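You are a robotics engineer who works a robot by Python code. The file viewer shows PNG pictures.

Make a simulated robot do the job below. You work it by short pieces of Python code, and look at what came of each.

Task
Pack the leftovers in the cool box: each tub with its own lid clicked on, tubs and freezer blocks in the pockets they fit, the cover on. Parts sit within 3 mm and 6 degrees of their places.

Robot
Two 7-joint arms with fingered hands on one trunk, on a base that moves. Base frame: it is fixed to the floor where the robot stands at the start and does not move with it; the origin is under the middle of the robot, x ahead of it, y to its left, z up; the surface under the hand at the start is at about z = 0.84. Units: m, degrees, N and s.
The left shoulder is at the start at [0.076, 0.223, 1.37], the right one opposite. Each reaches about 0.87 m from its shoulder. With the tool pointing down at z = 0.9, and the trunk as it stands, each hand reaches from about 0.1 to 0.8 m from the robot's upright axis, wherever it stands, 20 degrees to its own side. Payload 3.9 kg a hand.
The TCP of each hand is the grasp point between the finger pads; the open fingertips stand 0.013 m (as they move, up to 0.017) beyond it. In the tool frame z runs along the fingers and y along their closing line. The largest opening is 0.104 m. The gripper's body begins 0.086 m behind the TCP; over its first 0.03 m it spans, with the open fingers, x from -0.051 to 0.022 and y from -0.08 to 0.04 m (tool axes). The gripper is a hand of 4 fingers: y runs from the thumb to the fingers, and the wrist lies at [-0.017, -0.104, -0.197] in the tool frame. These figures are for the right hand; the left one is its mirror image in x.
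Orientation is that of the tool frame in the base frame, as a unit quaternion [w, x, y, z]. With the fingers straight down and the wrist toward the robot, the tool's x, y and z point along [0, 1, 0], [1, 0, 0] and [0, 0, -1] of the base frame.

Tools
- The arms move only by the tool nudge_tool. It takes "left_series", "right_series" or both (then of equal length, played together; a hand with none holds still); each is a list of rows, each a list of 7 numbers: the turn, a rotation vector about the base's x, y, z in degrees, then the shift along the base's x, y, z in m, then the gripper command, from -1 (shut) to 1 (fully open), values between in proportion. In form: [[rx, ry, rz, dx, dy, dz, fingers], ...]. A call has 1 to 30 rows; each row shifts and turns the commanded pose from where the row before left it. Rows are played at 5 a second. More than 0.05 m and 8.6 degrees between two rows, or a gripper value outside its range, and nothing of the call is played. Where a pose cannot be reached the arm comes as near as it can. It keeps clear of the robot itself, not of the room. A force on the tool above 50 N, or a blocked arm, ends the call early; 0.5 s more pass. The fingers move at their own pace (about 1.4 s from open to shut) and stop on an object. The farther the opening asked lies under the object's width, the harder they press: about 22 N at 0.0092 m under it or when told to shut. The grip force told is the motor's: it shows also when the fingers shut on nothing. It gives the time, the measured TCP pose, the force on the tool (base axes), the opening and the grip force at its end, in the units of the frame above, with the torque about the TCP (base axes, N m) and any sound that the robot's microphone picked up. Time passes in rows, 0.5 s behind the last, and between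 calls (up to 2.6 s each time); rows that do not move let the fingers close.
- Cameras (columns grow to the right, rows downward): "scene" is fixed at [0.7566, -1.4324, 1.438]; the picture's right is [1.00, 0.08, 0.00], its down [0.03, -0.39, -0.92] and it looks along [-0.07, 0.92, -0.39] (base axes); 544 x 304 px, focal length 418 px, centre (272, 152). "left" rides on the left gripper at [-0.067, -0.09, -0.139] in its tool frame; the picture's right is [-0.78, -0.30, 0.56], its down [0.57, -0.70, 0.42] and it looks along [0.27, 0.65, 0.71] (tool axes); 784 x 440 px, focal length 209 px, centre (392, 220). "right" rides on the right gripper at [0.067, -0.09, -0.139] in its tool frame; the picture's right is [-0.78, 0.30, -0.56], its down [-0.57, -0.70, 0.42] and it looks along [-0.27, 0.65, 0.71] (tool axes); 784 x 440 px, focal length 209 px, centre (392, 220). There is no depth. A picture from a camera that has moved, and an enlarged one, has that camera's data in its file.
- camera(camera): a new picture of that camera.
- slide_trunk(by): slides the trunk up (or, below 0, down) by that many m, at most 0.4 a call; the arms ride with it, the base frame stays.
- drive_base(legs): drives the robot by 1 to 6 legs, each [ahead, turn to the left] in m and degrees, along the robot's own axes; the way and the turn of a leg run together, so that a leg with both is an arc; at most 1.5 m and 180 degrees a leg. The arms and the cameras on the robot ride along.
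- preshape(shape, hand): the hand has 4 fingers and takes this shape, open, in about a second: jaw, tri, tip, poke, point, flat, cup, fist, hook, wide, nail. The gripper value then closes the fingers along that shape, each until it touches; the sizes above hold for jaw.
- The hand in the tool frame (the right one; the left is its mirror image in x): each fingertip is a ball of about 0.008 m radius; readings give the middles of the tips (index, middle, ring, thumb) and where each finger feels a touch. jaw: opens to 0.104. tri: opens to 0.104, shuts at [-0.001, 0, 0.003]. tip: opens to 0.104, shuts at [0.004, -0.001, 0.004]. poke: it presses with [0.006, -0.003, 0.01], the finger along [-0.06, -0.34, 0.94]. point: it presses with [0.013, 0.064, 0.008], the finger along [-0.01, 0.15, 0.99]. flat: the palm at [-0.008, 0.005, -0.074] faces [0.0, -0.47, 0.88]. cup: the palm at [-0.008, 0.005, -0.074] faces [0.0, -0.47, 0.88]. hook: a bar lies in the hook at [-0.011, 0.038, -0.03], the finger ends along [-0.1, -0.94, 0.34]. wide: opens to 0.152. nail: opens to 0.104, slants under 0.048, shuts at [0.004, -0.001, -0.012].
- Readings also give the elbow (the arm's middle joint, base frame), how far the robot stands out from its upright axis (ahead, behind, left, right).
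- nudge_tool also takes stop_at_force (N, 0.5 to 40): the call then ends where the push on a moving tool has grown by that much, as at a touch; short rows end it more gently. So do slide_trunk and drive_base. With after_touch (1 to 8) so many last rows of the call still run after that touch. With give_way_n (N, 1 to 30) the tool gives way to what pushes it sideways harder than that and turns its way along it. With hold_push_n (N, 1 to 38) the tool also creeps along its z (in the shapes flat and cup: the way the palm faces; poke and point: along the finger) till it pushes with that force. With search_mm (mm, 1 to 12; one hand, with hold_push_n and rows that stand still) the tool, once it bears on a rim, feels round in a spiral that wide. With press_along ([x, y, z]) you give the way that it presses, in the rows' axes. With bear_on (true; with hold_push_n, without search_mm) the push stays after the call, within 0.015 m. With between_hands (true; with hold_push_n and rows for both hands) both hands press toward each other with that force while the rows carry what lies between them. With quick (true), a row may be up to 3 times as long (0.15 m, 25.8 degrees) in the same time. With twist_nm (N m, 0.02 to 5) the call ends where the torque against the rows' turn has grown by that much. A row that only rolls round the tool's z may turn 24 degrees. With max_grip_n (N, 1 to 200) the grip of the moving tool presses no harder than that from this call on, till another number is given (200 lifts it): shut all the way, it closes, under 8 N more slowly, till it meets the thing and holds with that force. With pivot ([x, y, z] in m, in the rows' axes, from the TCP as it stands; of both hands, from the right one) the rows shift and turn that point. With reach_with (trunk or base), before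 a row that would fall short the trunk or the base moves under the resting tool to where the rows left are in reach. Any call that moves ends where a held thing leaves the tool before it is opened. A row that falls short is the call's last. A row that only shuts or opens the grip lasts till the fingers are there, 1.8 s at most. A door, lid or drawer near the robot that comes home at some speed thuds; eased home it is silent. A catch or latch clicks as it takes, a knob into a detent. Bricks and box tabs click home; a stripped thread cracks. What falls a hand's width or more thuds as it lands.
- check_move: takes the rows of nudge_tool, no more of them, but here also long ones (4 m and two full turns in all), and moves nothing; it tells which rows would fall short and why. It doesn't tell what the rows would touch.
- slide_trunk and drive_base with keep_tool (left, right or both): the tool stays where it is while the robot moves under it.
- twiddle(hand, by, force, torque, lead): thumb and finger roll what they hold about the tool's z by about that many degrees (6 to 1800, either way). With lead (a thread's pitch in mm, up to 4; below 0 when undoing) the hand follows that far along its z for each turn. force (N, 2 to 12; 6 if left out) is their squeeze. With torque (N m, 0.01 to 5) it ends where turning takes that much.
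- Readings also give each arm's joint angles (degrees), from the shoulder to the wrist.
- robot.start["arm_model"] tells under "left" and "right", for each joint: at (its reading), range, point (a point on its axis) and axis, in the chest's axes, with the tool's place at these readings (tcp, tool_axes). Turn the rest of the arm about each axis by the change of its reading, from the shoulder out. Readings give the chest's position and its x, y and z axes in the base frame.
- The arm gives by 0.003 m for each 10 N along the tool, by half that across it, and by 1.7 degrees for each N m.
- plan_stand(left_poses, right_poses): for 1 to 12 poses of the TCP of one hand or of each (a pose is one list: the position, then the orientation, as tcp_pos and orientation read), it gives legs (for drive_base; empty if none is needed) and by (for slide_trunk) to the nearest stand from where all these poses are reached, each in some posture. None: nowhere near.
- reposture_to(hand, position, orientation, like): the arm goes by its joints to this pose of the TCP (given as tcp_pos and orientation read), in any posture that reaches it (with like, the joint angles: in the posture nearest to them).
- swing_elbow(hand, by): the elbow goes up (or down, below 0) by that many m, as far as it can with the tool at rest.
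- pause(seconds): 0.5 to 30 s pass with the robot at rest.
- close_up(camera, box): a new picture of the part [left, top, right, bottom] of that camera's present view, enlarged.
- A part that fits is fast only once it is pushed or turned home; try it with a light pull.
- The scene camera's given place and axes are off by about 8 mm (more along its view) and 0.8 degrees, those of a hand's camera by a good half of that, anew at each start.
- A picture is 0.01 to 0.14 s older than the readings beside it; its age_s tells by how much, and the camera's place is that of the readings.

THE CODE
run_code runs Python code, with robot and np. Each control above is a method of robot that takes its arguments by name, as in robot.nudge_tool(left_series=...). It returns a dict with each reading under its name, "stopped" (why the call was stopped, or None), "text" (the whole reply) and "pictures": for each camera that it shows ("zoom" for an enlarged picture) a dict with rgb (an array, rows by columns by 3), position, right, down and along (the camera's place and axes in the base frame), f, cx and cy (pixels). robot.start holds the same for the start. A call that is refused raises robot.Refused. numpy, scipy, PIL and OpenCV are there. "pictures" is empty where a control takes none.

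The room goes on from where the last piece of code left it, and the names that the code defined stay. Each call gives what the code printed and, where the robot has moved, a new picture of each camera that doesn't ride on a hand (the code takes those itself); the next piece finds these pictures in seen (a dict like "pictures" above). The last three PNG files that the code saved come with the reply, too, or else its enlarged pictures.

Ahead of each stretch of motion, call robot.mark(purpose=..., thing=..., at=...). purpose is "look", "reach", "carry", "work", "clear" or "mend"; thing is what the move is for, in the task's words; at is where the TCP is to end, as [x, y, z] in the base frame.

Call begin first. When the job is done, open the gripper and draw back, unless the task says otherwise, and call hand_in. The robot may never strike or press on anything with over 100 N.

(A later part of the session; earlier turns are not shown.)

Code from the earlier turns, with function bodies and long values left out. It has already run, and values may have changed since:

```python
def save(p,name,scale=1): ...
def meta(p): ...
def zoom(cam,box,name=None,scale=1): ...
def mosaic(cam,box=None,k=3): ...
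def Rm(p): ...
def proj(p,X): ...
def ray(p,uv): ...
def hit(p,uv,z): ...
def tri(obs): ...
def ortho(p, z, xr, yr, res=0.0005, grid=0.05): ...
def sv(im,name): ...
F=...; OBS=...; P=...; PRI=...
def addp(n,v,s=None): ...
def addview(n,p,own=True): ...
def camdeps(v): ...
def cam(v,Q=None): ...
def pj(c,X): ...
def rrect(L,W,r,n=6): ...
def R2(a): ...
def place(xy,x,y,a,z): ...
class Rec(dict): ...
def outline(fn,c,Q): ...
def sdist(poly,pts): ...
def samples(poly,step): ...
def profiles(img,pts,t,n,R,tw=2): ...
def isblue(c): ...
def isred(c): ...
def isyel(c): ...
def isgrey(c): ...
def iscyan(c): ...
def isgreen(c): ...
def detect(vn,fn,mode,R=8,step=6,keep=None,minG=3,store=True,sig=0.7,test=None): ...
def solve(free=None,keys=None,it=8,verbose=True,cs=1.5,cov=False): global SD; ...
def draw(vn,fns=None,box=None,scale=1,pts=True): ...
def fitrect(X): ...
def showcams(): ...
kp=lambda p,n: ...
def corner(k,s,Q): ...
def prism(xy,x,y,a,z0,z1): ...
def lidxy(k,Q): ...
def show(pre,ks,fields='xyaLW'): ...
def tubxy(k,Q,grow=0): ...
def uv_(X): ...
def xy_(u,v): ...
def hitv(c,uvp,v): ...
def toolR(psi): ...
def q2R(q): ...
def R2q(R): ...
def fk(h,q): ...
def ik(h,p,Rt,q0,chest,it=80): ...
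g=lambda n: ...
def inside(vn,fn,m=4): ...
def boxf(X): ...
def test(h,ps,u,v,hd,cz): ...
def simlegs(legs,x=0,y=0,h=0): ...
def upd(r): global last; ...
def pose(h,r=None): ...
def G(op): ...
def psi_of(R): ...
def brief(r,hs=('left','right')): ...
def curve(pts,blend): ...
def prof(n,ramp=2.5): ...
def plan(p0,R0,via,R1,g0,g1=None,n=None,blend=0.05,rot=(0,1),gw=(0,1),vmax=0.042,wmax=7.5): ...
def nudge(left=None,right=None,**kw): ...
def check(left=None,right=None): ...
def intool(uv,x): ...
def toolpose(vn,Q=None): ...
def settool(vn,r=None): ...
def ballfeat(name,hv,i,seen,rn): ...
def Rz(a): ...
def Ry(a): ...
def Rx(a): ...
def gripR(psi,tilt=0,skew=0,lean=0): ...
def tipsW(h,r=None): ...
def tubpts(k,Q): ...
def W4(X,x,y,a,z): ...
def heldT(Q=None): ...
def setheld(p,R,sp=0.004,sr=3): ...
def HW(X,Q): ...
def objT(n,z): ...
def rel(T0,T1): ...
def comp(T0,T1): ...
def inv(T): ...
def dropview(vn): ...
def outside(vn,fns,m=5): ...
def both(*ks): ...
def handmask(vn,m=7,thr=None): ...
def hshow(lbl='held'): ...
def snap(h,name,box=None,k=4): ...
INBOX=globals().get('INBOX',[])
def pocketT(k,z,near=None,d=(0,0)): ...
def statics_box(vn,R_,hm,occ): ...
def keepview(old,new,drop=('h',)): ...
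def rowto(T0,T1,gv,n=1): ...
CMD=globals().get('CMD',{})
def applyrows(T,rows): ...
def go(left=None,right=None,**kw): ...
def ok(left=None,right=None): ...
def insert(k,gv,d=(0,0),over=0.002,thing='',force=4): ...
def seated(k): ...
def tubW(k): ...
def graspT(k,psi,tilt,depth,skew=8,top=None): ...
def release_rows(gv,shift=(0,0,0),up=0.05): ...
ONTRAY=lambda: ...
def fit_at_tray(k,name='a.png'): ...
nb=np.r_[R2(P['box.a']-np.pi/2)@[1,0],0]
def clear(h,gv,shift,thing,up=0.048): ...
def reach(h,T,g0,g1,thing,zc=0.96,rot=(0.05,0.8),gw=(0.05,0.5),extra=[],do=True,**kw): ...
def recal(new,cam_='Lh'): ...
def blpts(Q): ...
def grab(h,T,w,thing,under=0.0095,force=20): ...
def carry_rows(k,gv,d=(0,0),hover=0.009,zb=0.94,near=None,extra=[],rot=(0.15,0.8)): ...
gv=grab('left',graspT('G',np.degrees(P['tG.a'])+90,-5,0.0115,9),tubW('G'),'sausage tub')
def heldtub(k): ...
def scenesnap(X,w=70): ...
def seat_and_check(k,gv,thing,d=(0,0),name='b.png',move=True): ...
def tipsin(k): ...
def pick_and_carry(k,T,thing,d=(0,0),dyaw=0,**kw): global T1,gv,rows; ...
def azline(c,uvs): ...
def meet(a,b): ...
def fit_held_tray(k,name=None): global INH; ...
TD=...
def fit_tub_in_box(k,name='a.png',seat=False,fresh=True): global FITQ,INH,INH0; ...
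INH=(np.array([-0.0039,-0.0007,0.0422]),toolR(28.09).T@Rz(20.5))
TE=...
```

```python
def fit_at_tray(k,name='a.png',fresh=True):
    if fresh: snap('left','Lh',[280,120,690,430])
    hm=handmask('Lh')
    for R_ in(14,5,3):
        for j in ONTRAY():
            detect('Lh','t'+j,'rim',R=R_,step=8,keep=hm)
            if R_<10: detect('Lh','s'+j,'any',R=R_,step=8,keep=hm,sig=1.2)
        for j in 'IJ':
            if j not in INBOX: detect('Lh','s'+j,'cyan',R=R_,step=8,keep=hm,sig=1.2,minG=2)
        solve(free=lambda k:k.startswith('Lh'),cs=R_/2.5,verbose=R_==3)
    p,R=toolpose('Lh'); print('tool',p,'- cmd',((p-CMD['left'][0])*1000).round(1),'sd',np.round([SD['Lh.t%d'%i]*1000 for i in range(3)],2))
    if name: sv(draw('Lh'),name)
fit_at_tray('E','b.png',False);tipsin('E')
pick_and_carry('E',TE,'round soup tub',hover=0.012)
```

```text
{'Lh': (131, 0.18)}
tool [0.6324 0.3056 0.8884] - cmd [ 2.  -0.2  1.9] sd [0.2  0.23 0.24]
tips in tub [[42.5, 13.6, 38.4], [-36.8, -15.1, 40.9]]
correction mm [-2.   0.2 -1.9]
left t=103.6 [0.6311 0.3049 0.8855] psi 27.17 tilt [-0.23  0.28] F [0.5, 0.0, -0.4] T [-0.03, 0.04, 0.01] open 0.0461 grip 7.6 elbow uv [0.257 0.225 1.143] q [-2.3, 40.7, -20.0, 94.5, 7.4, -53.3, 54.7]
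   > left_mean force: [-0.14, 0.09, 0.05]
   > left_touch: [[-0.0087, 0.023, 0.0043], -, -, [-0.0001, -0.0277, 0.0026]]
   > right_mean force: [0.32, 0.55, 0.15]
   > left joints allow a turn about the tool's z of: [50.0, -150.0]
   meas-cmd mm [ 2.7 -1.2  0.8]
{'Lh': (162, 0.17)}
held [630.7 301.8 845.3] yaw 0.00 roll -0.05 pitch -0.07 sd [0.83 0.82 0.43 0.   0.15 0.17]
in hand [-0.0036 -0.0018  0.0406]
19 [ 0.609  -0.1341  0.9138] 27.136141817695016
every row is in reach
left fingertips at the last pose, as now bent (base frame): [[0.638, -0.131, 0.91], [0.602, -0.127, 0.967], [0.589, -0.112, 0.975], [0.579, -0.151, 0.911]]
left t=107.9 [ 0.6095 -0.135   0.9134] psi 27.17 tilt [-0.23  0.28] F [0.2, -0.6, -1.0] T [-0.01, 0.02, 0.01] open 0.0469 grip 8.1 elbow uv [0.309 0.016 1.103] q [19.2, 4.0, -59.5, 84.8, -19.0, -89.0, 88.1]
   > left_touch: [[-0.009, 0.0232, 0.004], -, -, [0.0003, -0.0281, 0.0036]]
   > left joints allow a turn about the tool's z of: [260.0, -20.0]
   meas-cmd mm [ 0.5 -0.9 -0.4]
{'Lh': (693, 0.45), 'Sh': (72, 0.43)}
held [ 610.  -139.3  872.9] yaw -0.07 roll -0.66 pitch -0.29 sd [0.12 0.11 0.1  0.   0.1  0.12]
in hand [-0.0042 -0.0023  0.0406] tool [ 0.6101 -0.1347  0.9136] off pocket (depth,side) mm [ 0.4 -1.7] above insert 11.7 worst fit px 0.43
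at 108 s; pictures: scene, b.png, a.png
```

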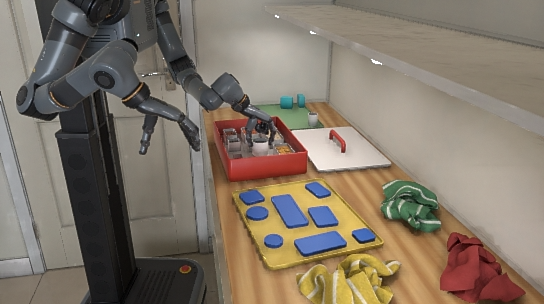

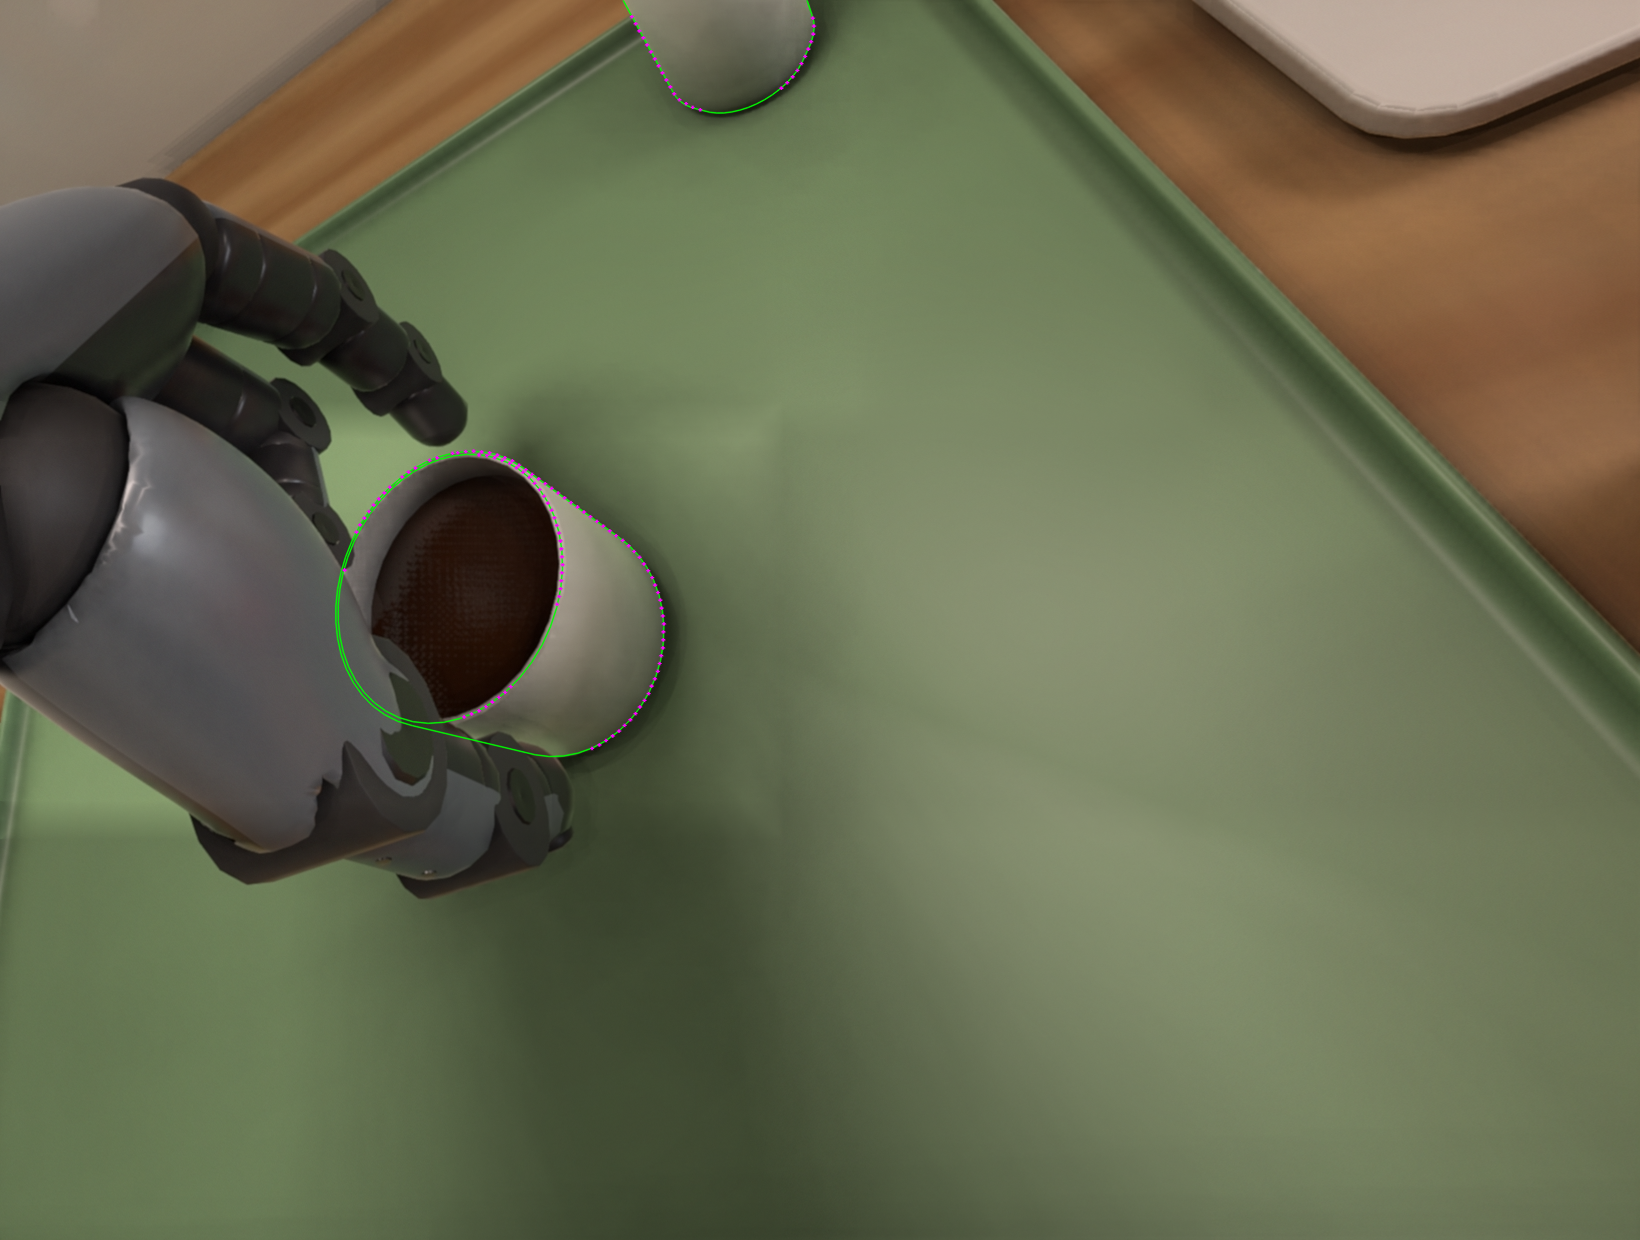

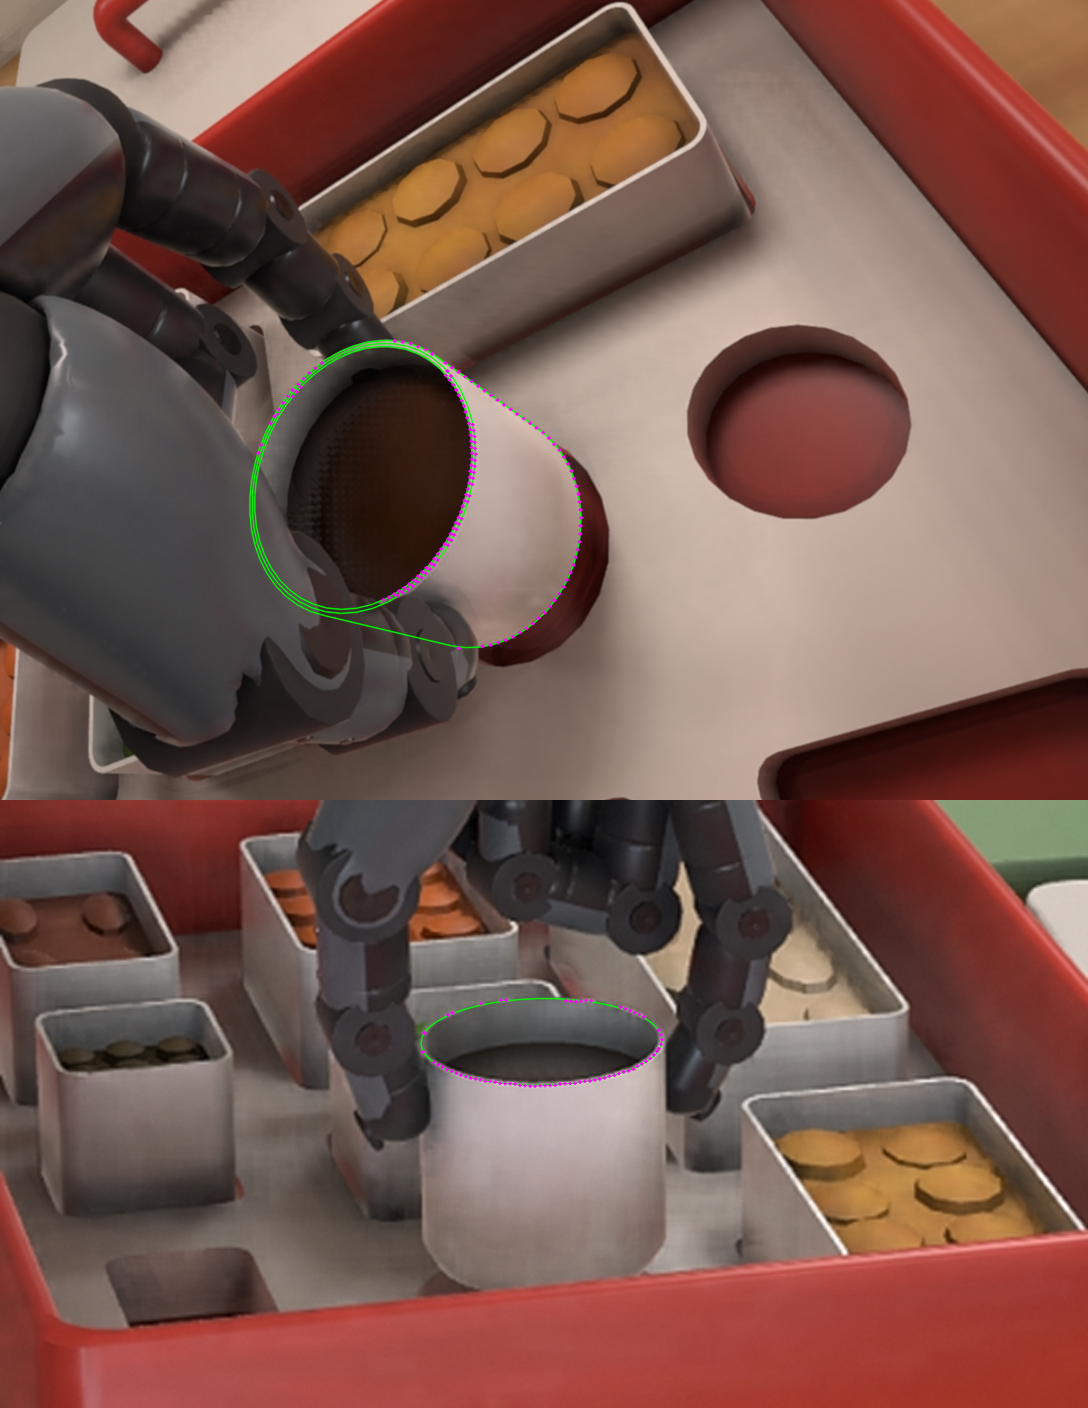

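```python
if seat_and_check('E',gv,'round soup tub'):
    r=clear('left',G(0.056),0*nb,'round soup tub')
    TF=graspT('F',15,0,0.012,9)
    r=reach('left',TF,G(0.056),G(0.056),'small round tub',zc=0.955)
    if r: fit_at_tray('F');tipsin('F')
```

```text
left t=109.4 [ 0.6097 -0.1348  0.885 ] psi 27.23 tilt [-0.31  0.59] F [0.1, 1.1, 1.9] T [-0.03, 0.02, 0.0] open 0.0466 grip 7.5 elbow uv [0.307 0.015 1.1  ] q [18.9, 3.4, -60.6, 79.9, -19.8, -85.4, 90.3]
   > left_touch: [[-0.009, 0.0232, 0.0035], -, -, [0.0, -0.0281, 0.0026]]
   > left joints allow a turn about the tool's z of: [190.0, -10.0]
   meas-cmd mm [ 1.5 -1.7  0.4]
{'Lh': (654, 0.37), 'Sh': (73, 0.31)}
held [ 608.9 -138.8  845.4] yaw -0.10 roll 0.01 pitch -0.00 sd [0.2  0.2  0.11 0.   0.19 0.19]
in hand [-0.0039 -0.0022  0.0403] tool [ 0.6091 -0.1348  0.8858] off pocket (depth,side) mm [-0.4 -0.9] above insert -15.8 worst fit px 0.31
SEATED -0.2
left t=111.5 [ 0.6099 -0.1343  0.9339] psi 27.07 tilt [-0.23  0.95] F [0.8, -1.4, -0.2] T [0.02, 0.0, -0.01] open 0.0569 grip 0.1 elbow uv [0.307 0.012 1.101] q [19.2, 3.2, -58.1, 87.4, -19.6, -92.2, 85.3]
   > left joints allow a turn about the tool's z of: [270.0, -20.0]
   meas-cmd mm [ 1.7 -1.2  1.3]
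every row is in reach
left fingertips at the last pose, as now bent (base frame): [[0.826, 0.257, 0.883], [0.782, 0.26, 0.933], [0.771, 0.276, 0.942], [0.756, 0.237, 0.884]]
left t=115.0 [0.7903 0.2512 0.8861] psi 23.83 tilt [-0.1   0.06] F [0.6, 0.4, 0.7] T [-0.02, -0.01, 0.01] open 0.0572 grip 0.1 elbow uv [0.396 0.131 1.164] q [30.2, 31.1, -34.4, 59.6, 14.0, -48.2, 53.2]
   > left joints allow a turn about the tool's z of: [60.0, -50.0]
   meas-cmd mm [ 0.7 -1.7 -0.5]
{'Lh': (120, 0.74)}
tool [0.7893 0.2524 0.8882] - cmd [-0.3 -0.5  1.6] sd [0.31 0.29 0.25]
tips in tub [[35.6, 9.7, 38.9], [-33.7, -10.6, 40.3]]
at 115 s; pictures: scene, b.png, a.png
```

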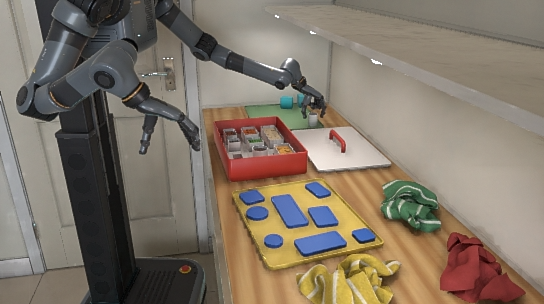

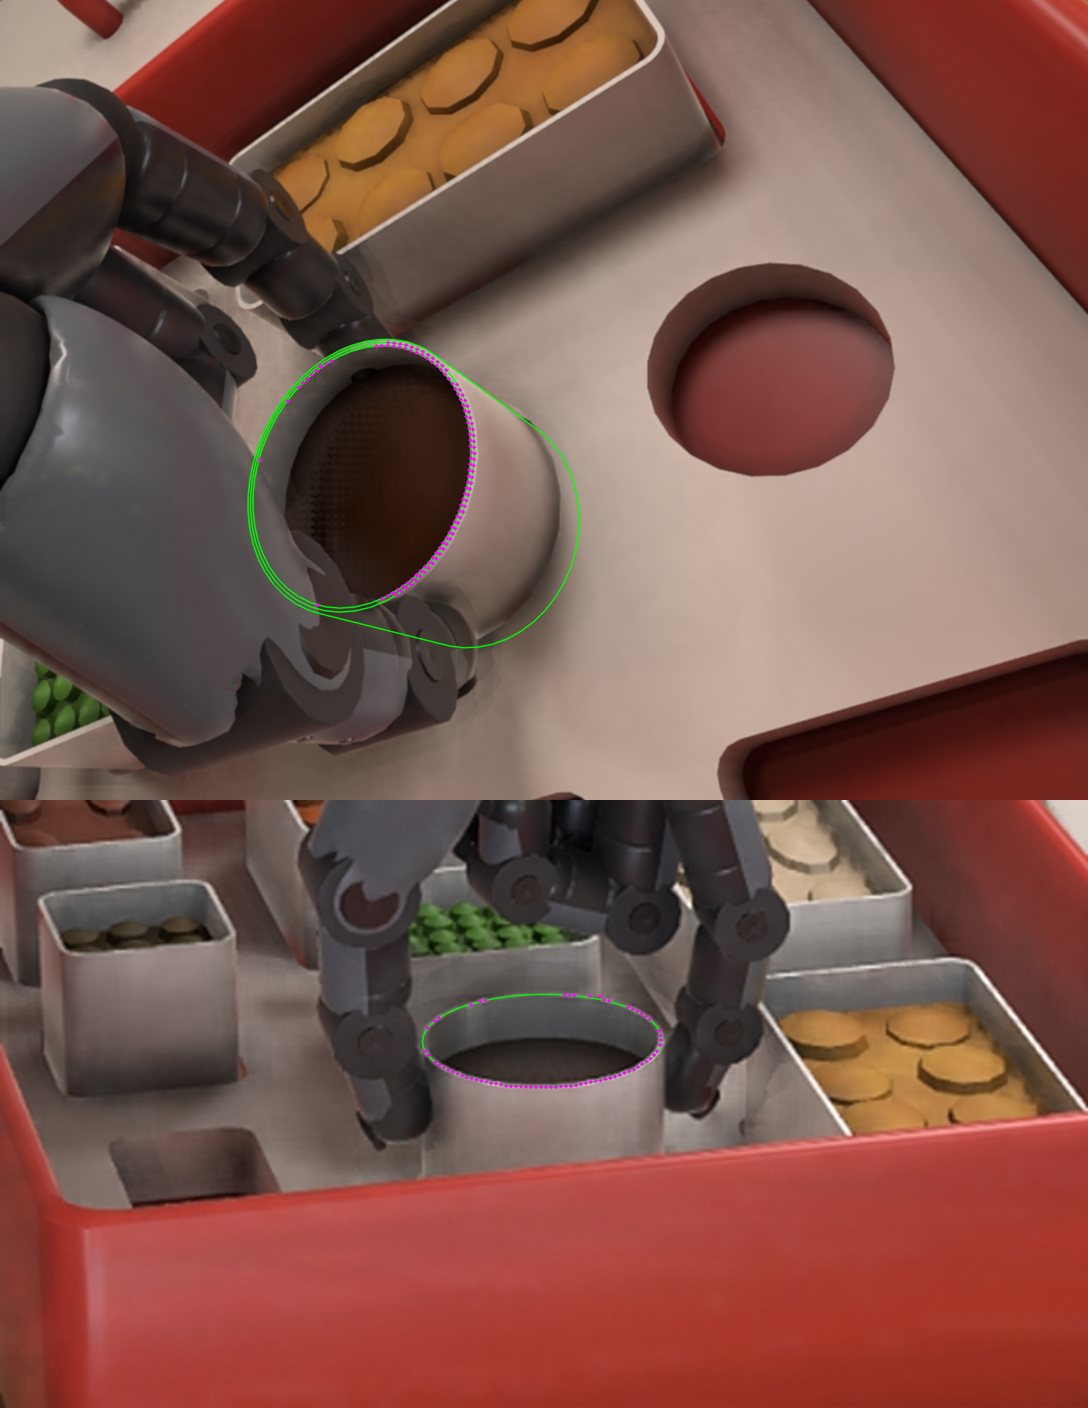

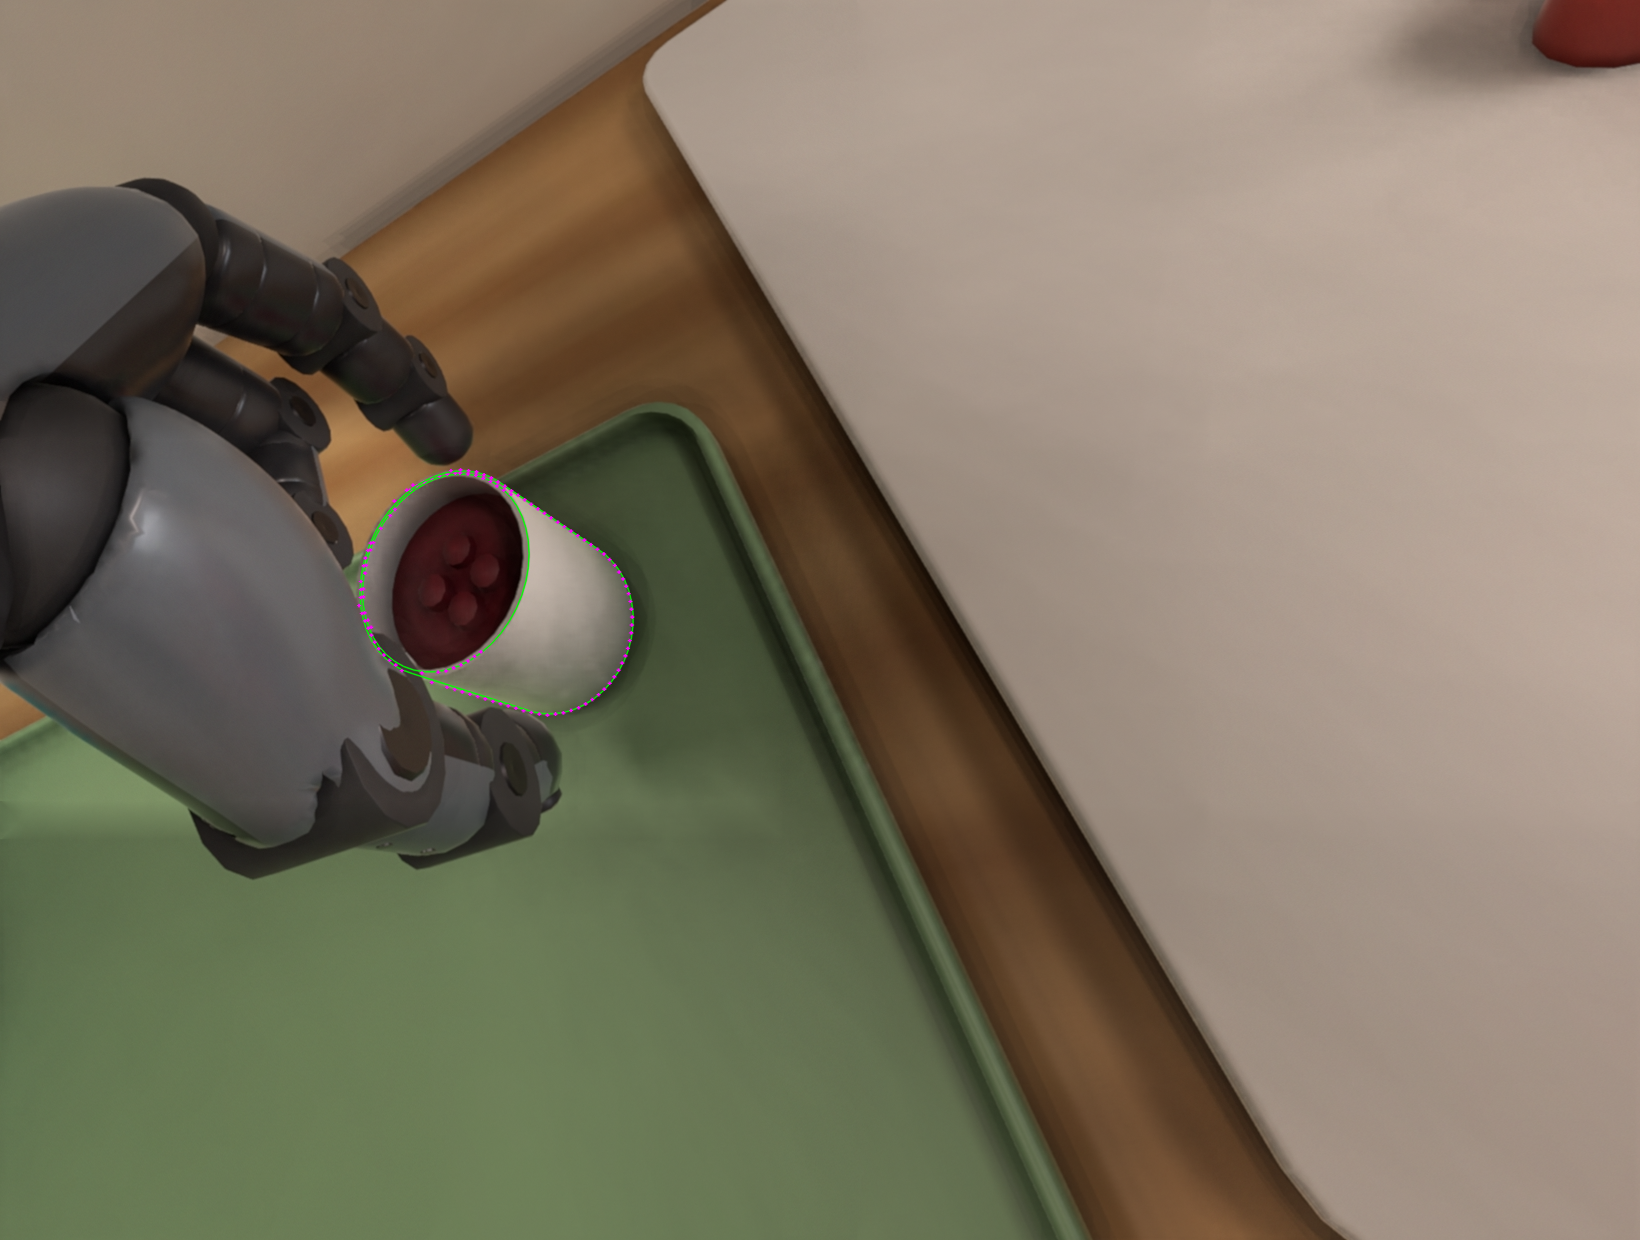

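```python
for k in 'ABCDEFGH':
    F['i'+k]=lambda Q,k=k:(place(tubxy(k,Q,-Q['tub.t']/2),Q[f't{k}.x'],Q[f't{k}.y'],Q[f't{k}.a'],Q['gtray.z']+Q[f't{k}.h']),False)
hm=handmask('Lh');dropview('Lh')
for R_ in(6,4,3):
    detect('Lh','iF','up',R=R_,step=5,keep=hm);detect('Lh','sF','any',R=R_,step=6,keep=hm,sig=1.0,test=lambda i,o:~isgrey(o)|isgreen(o))
    solve(free=lambda k:k.startswith('Lh'),cs=R_/2.5)
print(toolpose('Lh')[0]);tipsin('F');sv(draw('Lh',box=[300,400,700,760],scale=3),'b.png')
if np.linalg.norm(toolpose('Lh')[0]-TF[0])<0.003: pick_and_carry('F',TF,'small round tub',hover=0.012)
```

```text
{'Lh': (182, 0.19)}
{'Lh': (180, 0.17)}
{'Lh': (184, 0.17)}
[0.79   0.2529 0.8864]
tips in tub [[36.2, 10.2, 37.0], [-33.1, -10.1, 38.5]]
correction mm [-0.3  0.   0.2]
left t=117.1 [0.7904 0.2514 0.8857] psi 23.83 tilt [-0.1   0.06] F [-0.1, 0.2, 0.9] T [0.02, 0.0, 0.0] open 0.0338 grip 9.8 elbow uv [0.396 0.131 1.164] q [30.2, 31.1, -34.4, 59.5, 13.9, -48.1, 53.2]
   > left_mean force: [-0.17, 0.42, 0.31]
   > left_touch: [[-0.0083, 0.0186, 0.0042], -, -, [-0.0004, -0.0202, 0.0033]]
   > right_mean force: [0.09, -0.02, 0.11]
   > left joints allow a turn about the tool's z of: [60.0, -50.0]
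   meas-cmd mm [ 1.1 -1.5 -1.1]
{'Lh': (170, 0.74)}
held [791.1 250.  845.2] yaw 0.00 roll -0.69 pitch -0.29 sd [0.83 0.82 0.43 0.   0.22 0.23]
in hand [-0.0039  0.0001  0.042 ]
20 [ 0.631  -0.2032  0.9153] 23.934492870278383
every row is in reach
left fingertips at the last pose, as now bent (base frame): [[0.656, -0.203, 0.911], [0.624, -0.196, 0.97], [0.613, -0.18, 0.977], [0.607, -0.214, 0.912]]
left t=121.5 [ 0.63   -0.2059  0.9158] psi 23.51 tilt [0.12 1.02] F [-0.4, -0.6, -0.4] T [0.0, 0.05, -0.01] open 0.0336 grip 7.8 elbow uv [ 0.356 -0.034  1.134] q [34.5, -1.6, -68.6, 71.8, -5.9, -88.4, 95.7]
   > left_touch: [[-0.0072, 0.0177, 0.0038], -, -, [-0.0013, -0.0203, 0.003]]
   > left joints allow a turn about the tool's z of: [160.0, -10.0]
   meas-cmd mm [-1.  -2.7  0.5]
{'Lh': (307, 0.24), 'Sh': (80, 0.45)}
held [ 630.9 -209.3  874.4] yaw -0.40 roll 0.63 pitch 1.39 sd [0.13 0.13 0.09 0.   0.13 0.14]
in hand [-0.0042 -0.0011  0.0409] tool [ 0.6306 -0.2057  0.9154] off pocket (depth,side) mm [-2.6 -2.5] above insert 13.2 worst fit px 0.45
at 122 s; pictures: scene, b.png, a.png
```

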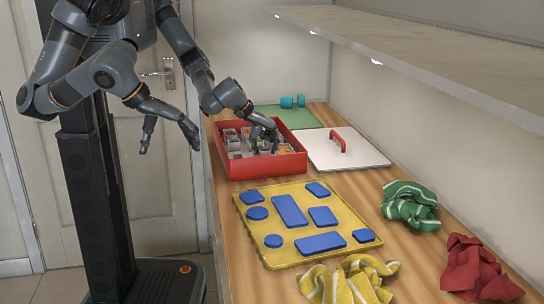

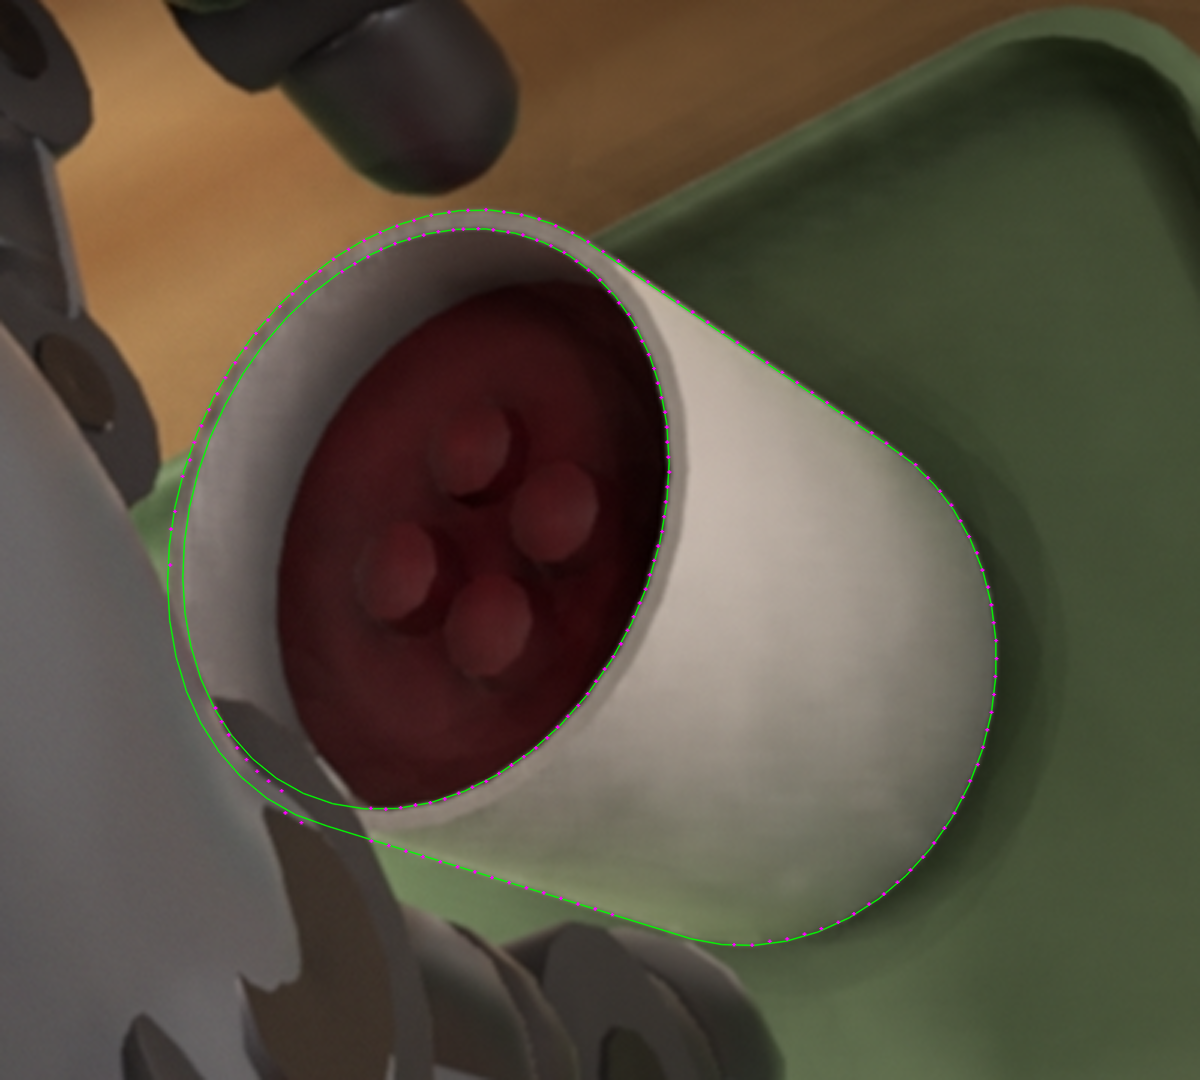

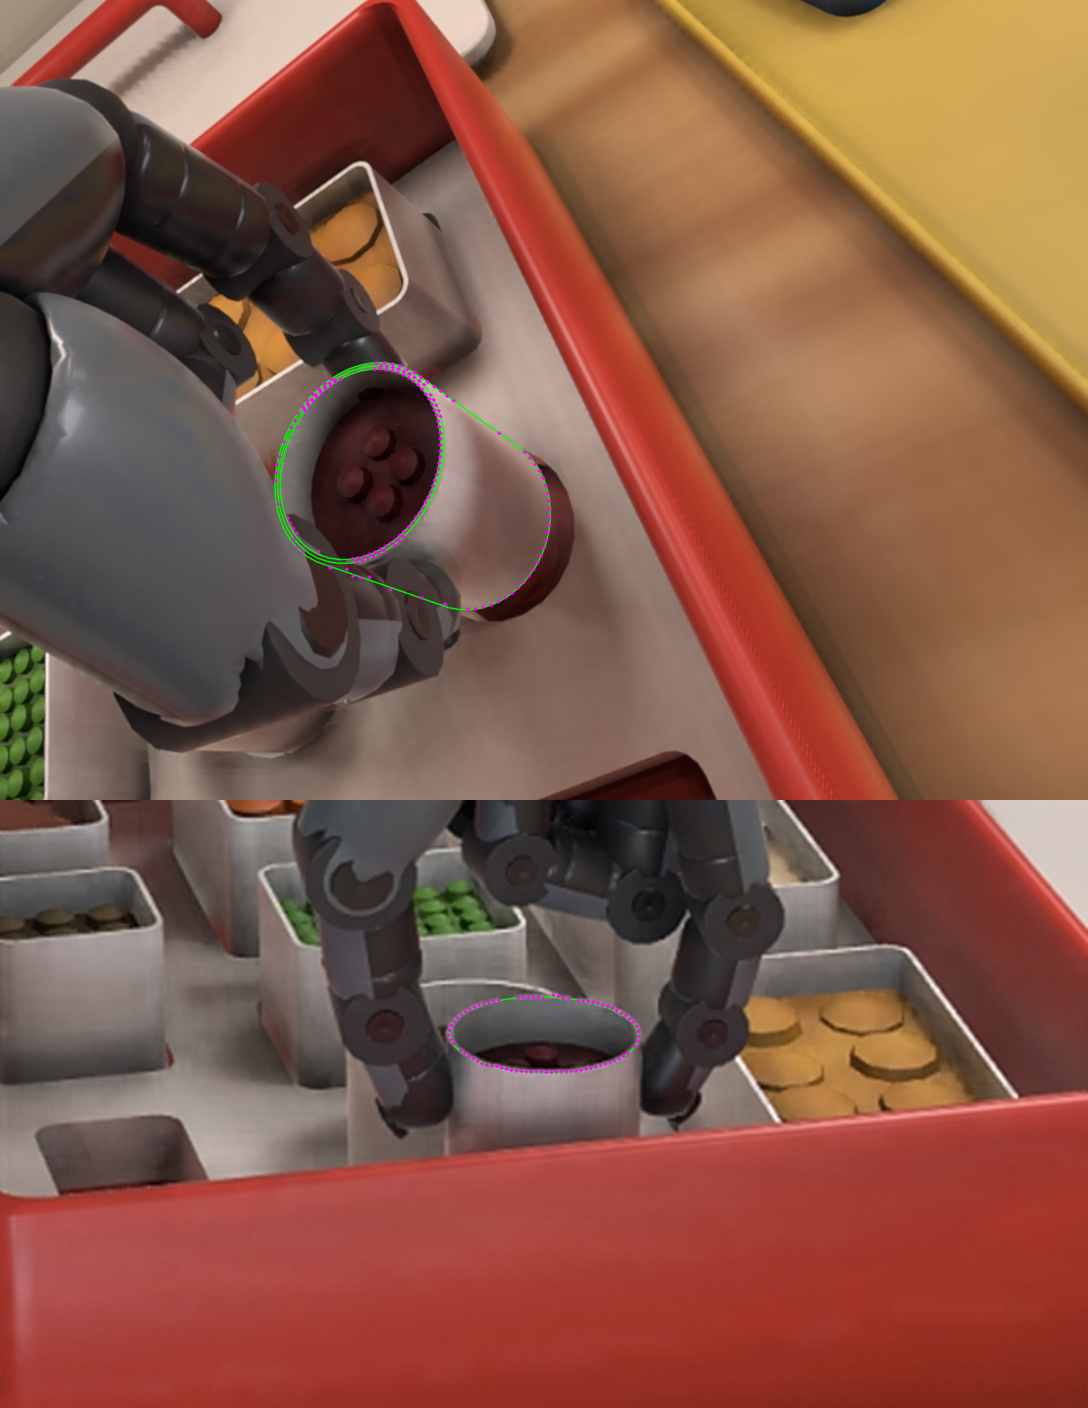

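```python
good=seat_and_check('F',gv,'small round tub')
def heldblock():
    F['hs']=lambda Q:(HW(blpts(Q),Q),True)
    F['hr']=lambda Q:(HW(blpts(Q)[-24:],Q),False)
def fit_block_in_box(k,name='a.png',seat=False):
    global INH,FITQ
    snap('left','Lh',[300,120,690,410]);setheld(*comp(toolpose('Lh'),INH));hm=handmask('Lh')
    for R_ in(14,4):
        statics_box('Lh',R_,hm,['hs']); solve(free=lambda k:k.startswith('Lh'),cs=R_/2.5,verbose=False)
    setheld(*comp(toolpose('Lh'),INH),*((0.001,0.7) if seat else (0.002,2)));scenesnap(heldT()[0]+[0,0,0.04])
    for R_ in((12,6,3) if not seat else (4,3)):
        detect('Lh','hs','cyan',R=R_,step=5,keep=hm,sig=1.0,minG=2);detect('Sh','hs','cyan',R=min(R_,8),step=5,sig=1.5,minG=3)
        solve(free=lambda k:k.startswith(('Lh','h.')),cs=R_/3,verbose=R_==3)
    hshow();INH=rel(toolpose('Lh'),heldT()); e=(heldT()[0][:2]-g('p'+k))@R2(P['box.a']-np.pi/2)
    print('in hand',INH[0],'tool',toolpose('Lh')[0],'off pocket (depth,side) mm',(e*1000).round(1),'above insert %.1f'%((P['h.z']-P['ins.z'])*1000))
    a=draw('Lh',['hs'],box=[0,100,1090,900]); sv(np.vstack([a[:,:1088],draw('Sh',['hs'])]),name); dropview('Sh')
btop=P['gtray.z']+P['bl.h']
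TI=graspT('I',np.degrees(P['tI.a'])+90,0,0.015,8,btop);TJ=graspT('J',np.degrees(P['tJ.a'])-90,0,0.015,8,btop)
for nm,T in(('I',TI),('J',TJ)):
    for cz in(1.368,1.33,1.30,1.27):
        q,e,pts,mg=ik('left',T[0],T[1],[10,20,-10,110,0,-80,20],(np.array([0.1215,-0.12,cz]),3));print(nm,cz,round(e,4),round(mg),q.round(0),uv_(pts[[3,5]]).round(3).tolist())
print(last['chest position'])
```

```text
left t=123.1 [ 0.6321 -0.2006  0.8861] psi 23.42 tilt [-0.95 -0.2 ] F [0.0, -0.3, 2.3] T [-0.04, 0.02, 0.02] open 0.0341 grip 9.9 elbow uv [ 0.353 -0.03   1.129] q [33.6, -1.1, -71.1, 68.0, -7.0, -83.2, 99.2]
   > left_touch: [[-0.0077, 0.0181, 0.0036], -, -, [-0.0005, -0.0198, 0.003]]
   > left joints allow a turn about the tool's z of: [100.0, -10.0]
   meas-cmd mm [ 0.4 -1.1  1.6]
{'Lh': (228, 0.17), 'Sh': (10, 2.08)}
held [ 632.4 -205.   845.8] yaw -0.56 roll -0.21 pitch 0.20 sd [0.25 0.33 0.21 0.   0.25 0.24]
in hand [-0.0037 -0.0016  0.0401] tool [ 0.6318 -0.201   0.8859] off pocket (depth,side) mm [0.2 1. ] above insert -15.4 worst fit px 2.08
SEATED 0.1
I 1.368 0.0 39 [ 31.  20.  16.  41. -27. -68.  82.] [[0.401, 0.099, 1.155], [0.728, 0.184, 1.085]]
I 1.33 0.0 41 [ 30.  18.  21.  50. -30. -73.  76.] [[0.396, 0.093, 1.112], [0.728, 0.184, 1.085]]
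I 1.3 0.0 38 [ 31.  16.  24.  55. -31. -77.  72.] [[0.397, 0.088, 1.082], [0.728, 0.184, 1.085]]
I 1.27 0.0 35 [ 32.  15.  27.  59. -33. -80.  69.] [[0.4, 0.082, 1.054], [0.728, 0.184, 1.085]]
J 1.368 0.0211 24 [ 44.  48. -60.  26.  91. -26.  -3.] [[0.46, 0.14, 1.245], [0.728, 0.299, 1.081]]
J 1.33 0.0 26 [ 40.  43. -15.  28.  53. -38.  -6.] [[0.439, 0.171, 1.196], [0.743, 0.308, 1.085]]
J 1.3 0.0 37 [ 35.  42.  -2.  39.  40. -46.  -4.] [[0.423, 0.18, 1.151], [0.743, 0.308, 1.085]]
J 1.27 0.0 44 [ 33.  43.   1.  46.  38. -52.  -1.] [[0.415, 0.189, 1.118], [0.743, 0.308, 1.085]]
[0.1214, -0.1205, 1.3694]
at 123 s; pictures: scene, b.png
```

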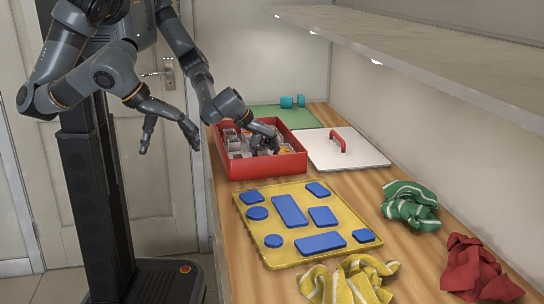

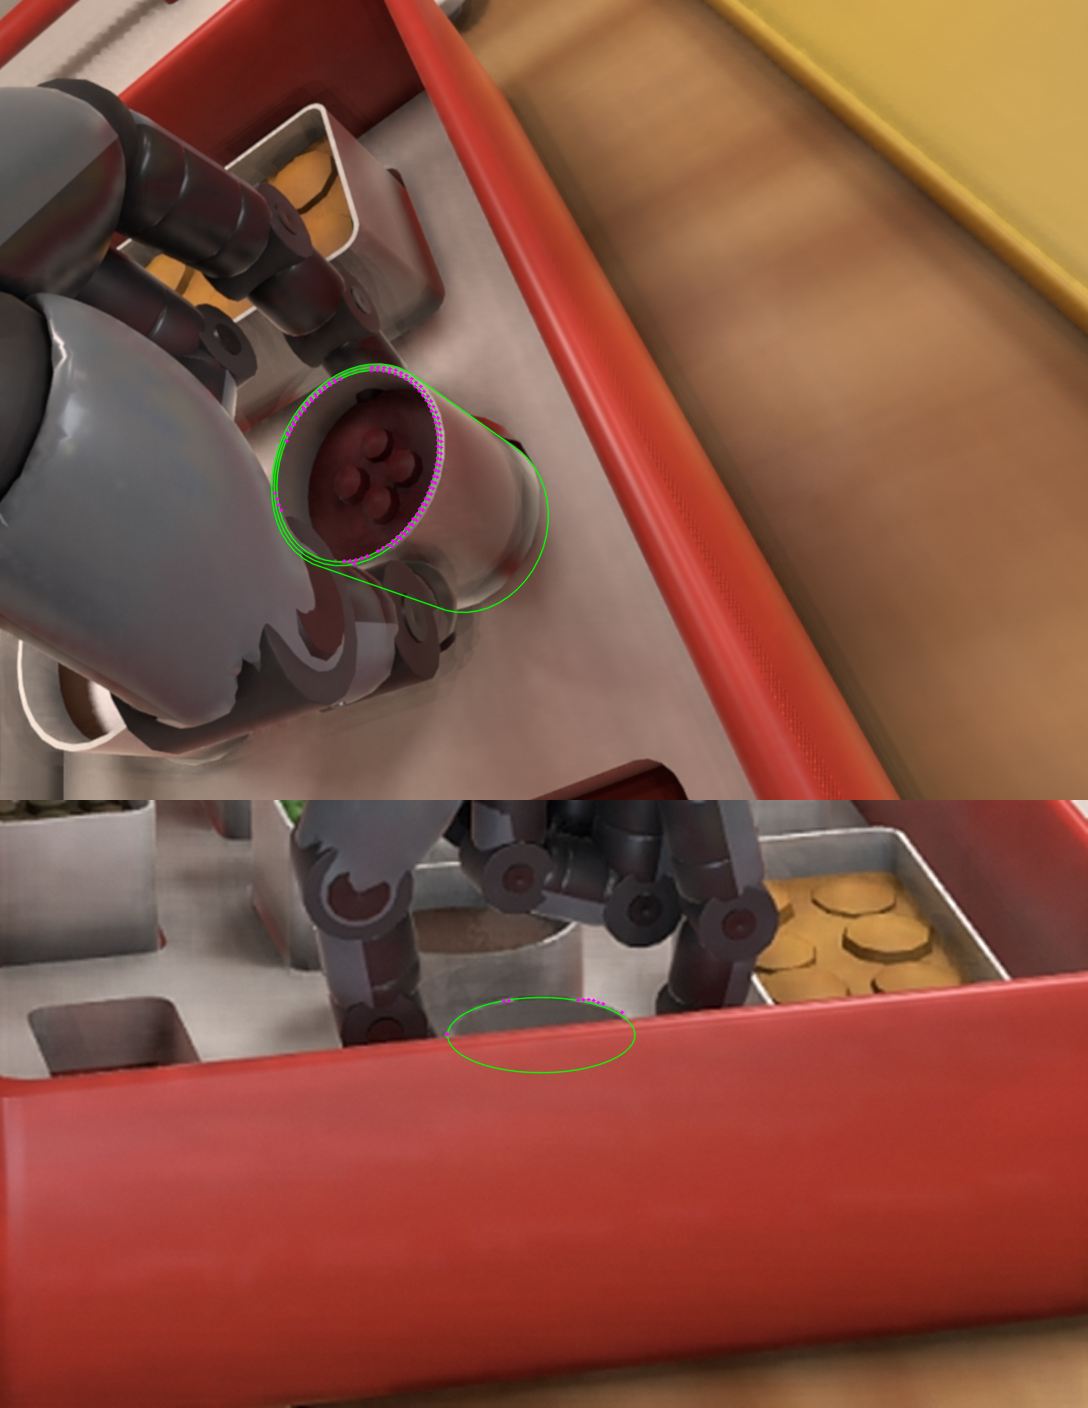

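```python
for kk in list(OBS):
    if kk[1] in('sI','sJ'): OBS.pop(kk)
for f in 'xya': P['tI.'+f],P['tJ.'+f]=P['tJ.'+f],P['tI.'+f]
TI,TJ=TJ,TI     # each block is now named for the pocket that it goes to
r=clear('left',G(0.044),0*nb,'small round tub')
r=reach('left',TJ,G(0.044),G(0.048),'freezer block',zc=0.955,rot=(0.15,0.88))
if r: fit_at_tray('J');tipsin('J');zoom('scene',[240,65,331,116],'c.png',2)
```

```text
left t=125.4 [ 0.6328 -0.1995  0.9307] psi 23.42 tilt [-0.95 -0.2 ] F [1.0, 0.4, -0.5] T [-0.01, 0.03, -0.01] open 0.0427 grip 0.0 elbow uv [ 0.363 -0.022  1.134] q [34.4, 0.8, -68.5, 76.6, -6.1, -90.0, 95.8]
   > left joints allow a turn about the tool's z of: [170.0, -20.0]
   meas-cmd mm [ 1.1 -0.  -1.8]
every row is in reach
left fingertips at the last pose, as now bent (base frame): [[0.674, 0.506, 0.884], [0.655, 0.475, 0.935], [0.636, 0.47, 0.943], [0.666, 0.447, 0.886]]
left t=129.8 [0.6657 0.4788 0.8893] psi 90.80 tilt [ 0.   -0.11] F [-0.2, -0.3, -0.9] T [0.01, 0.01, -0.02] open 0.0467 grip 0.1 elbow uv [0.391 0.174 1.18 ] q [27.2, 39.5, -25.8, 50.2, 11.2, -72.4, 98.7]
   > left joints allow a turn about the tool's z of: [80.0, -20.0]
   meas-cmd mm [-0.   0.2  0.7]
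{'Lh': (97, 0.51)}
tool [0.6659 0.4791 0.8891] - cmd [0.2 0.5 0.5] sd [0.33 0.3  0.22]
tips in tub [[1.5, 33.7, 39.0], [0.8, -30.8, 40.9]]
at 130 s; pictures: scene, a.png, c.png
```

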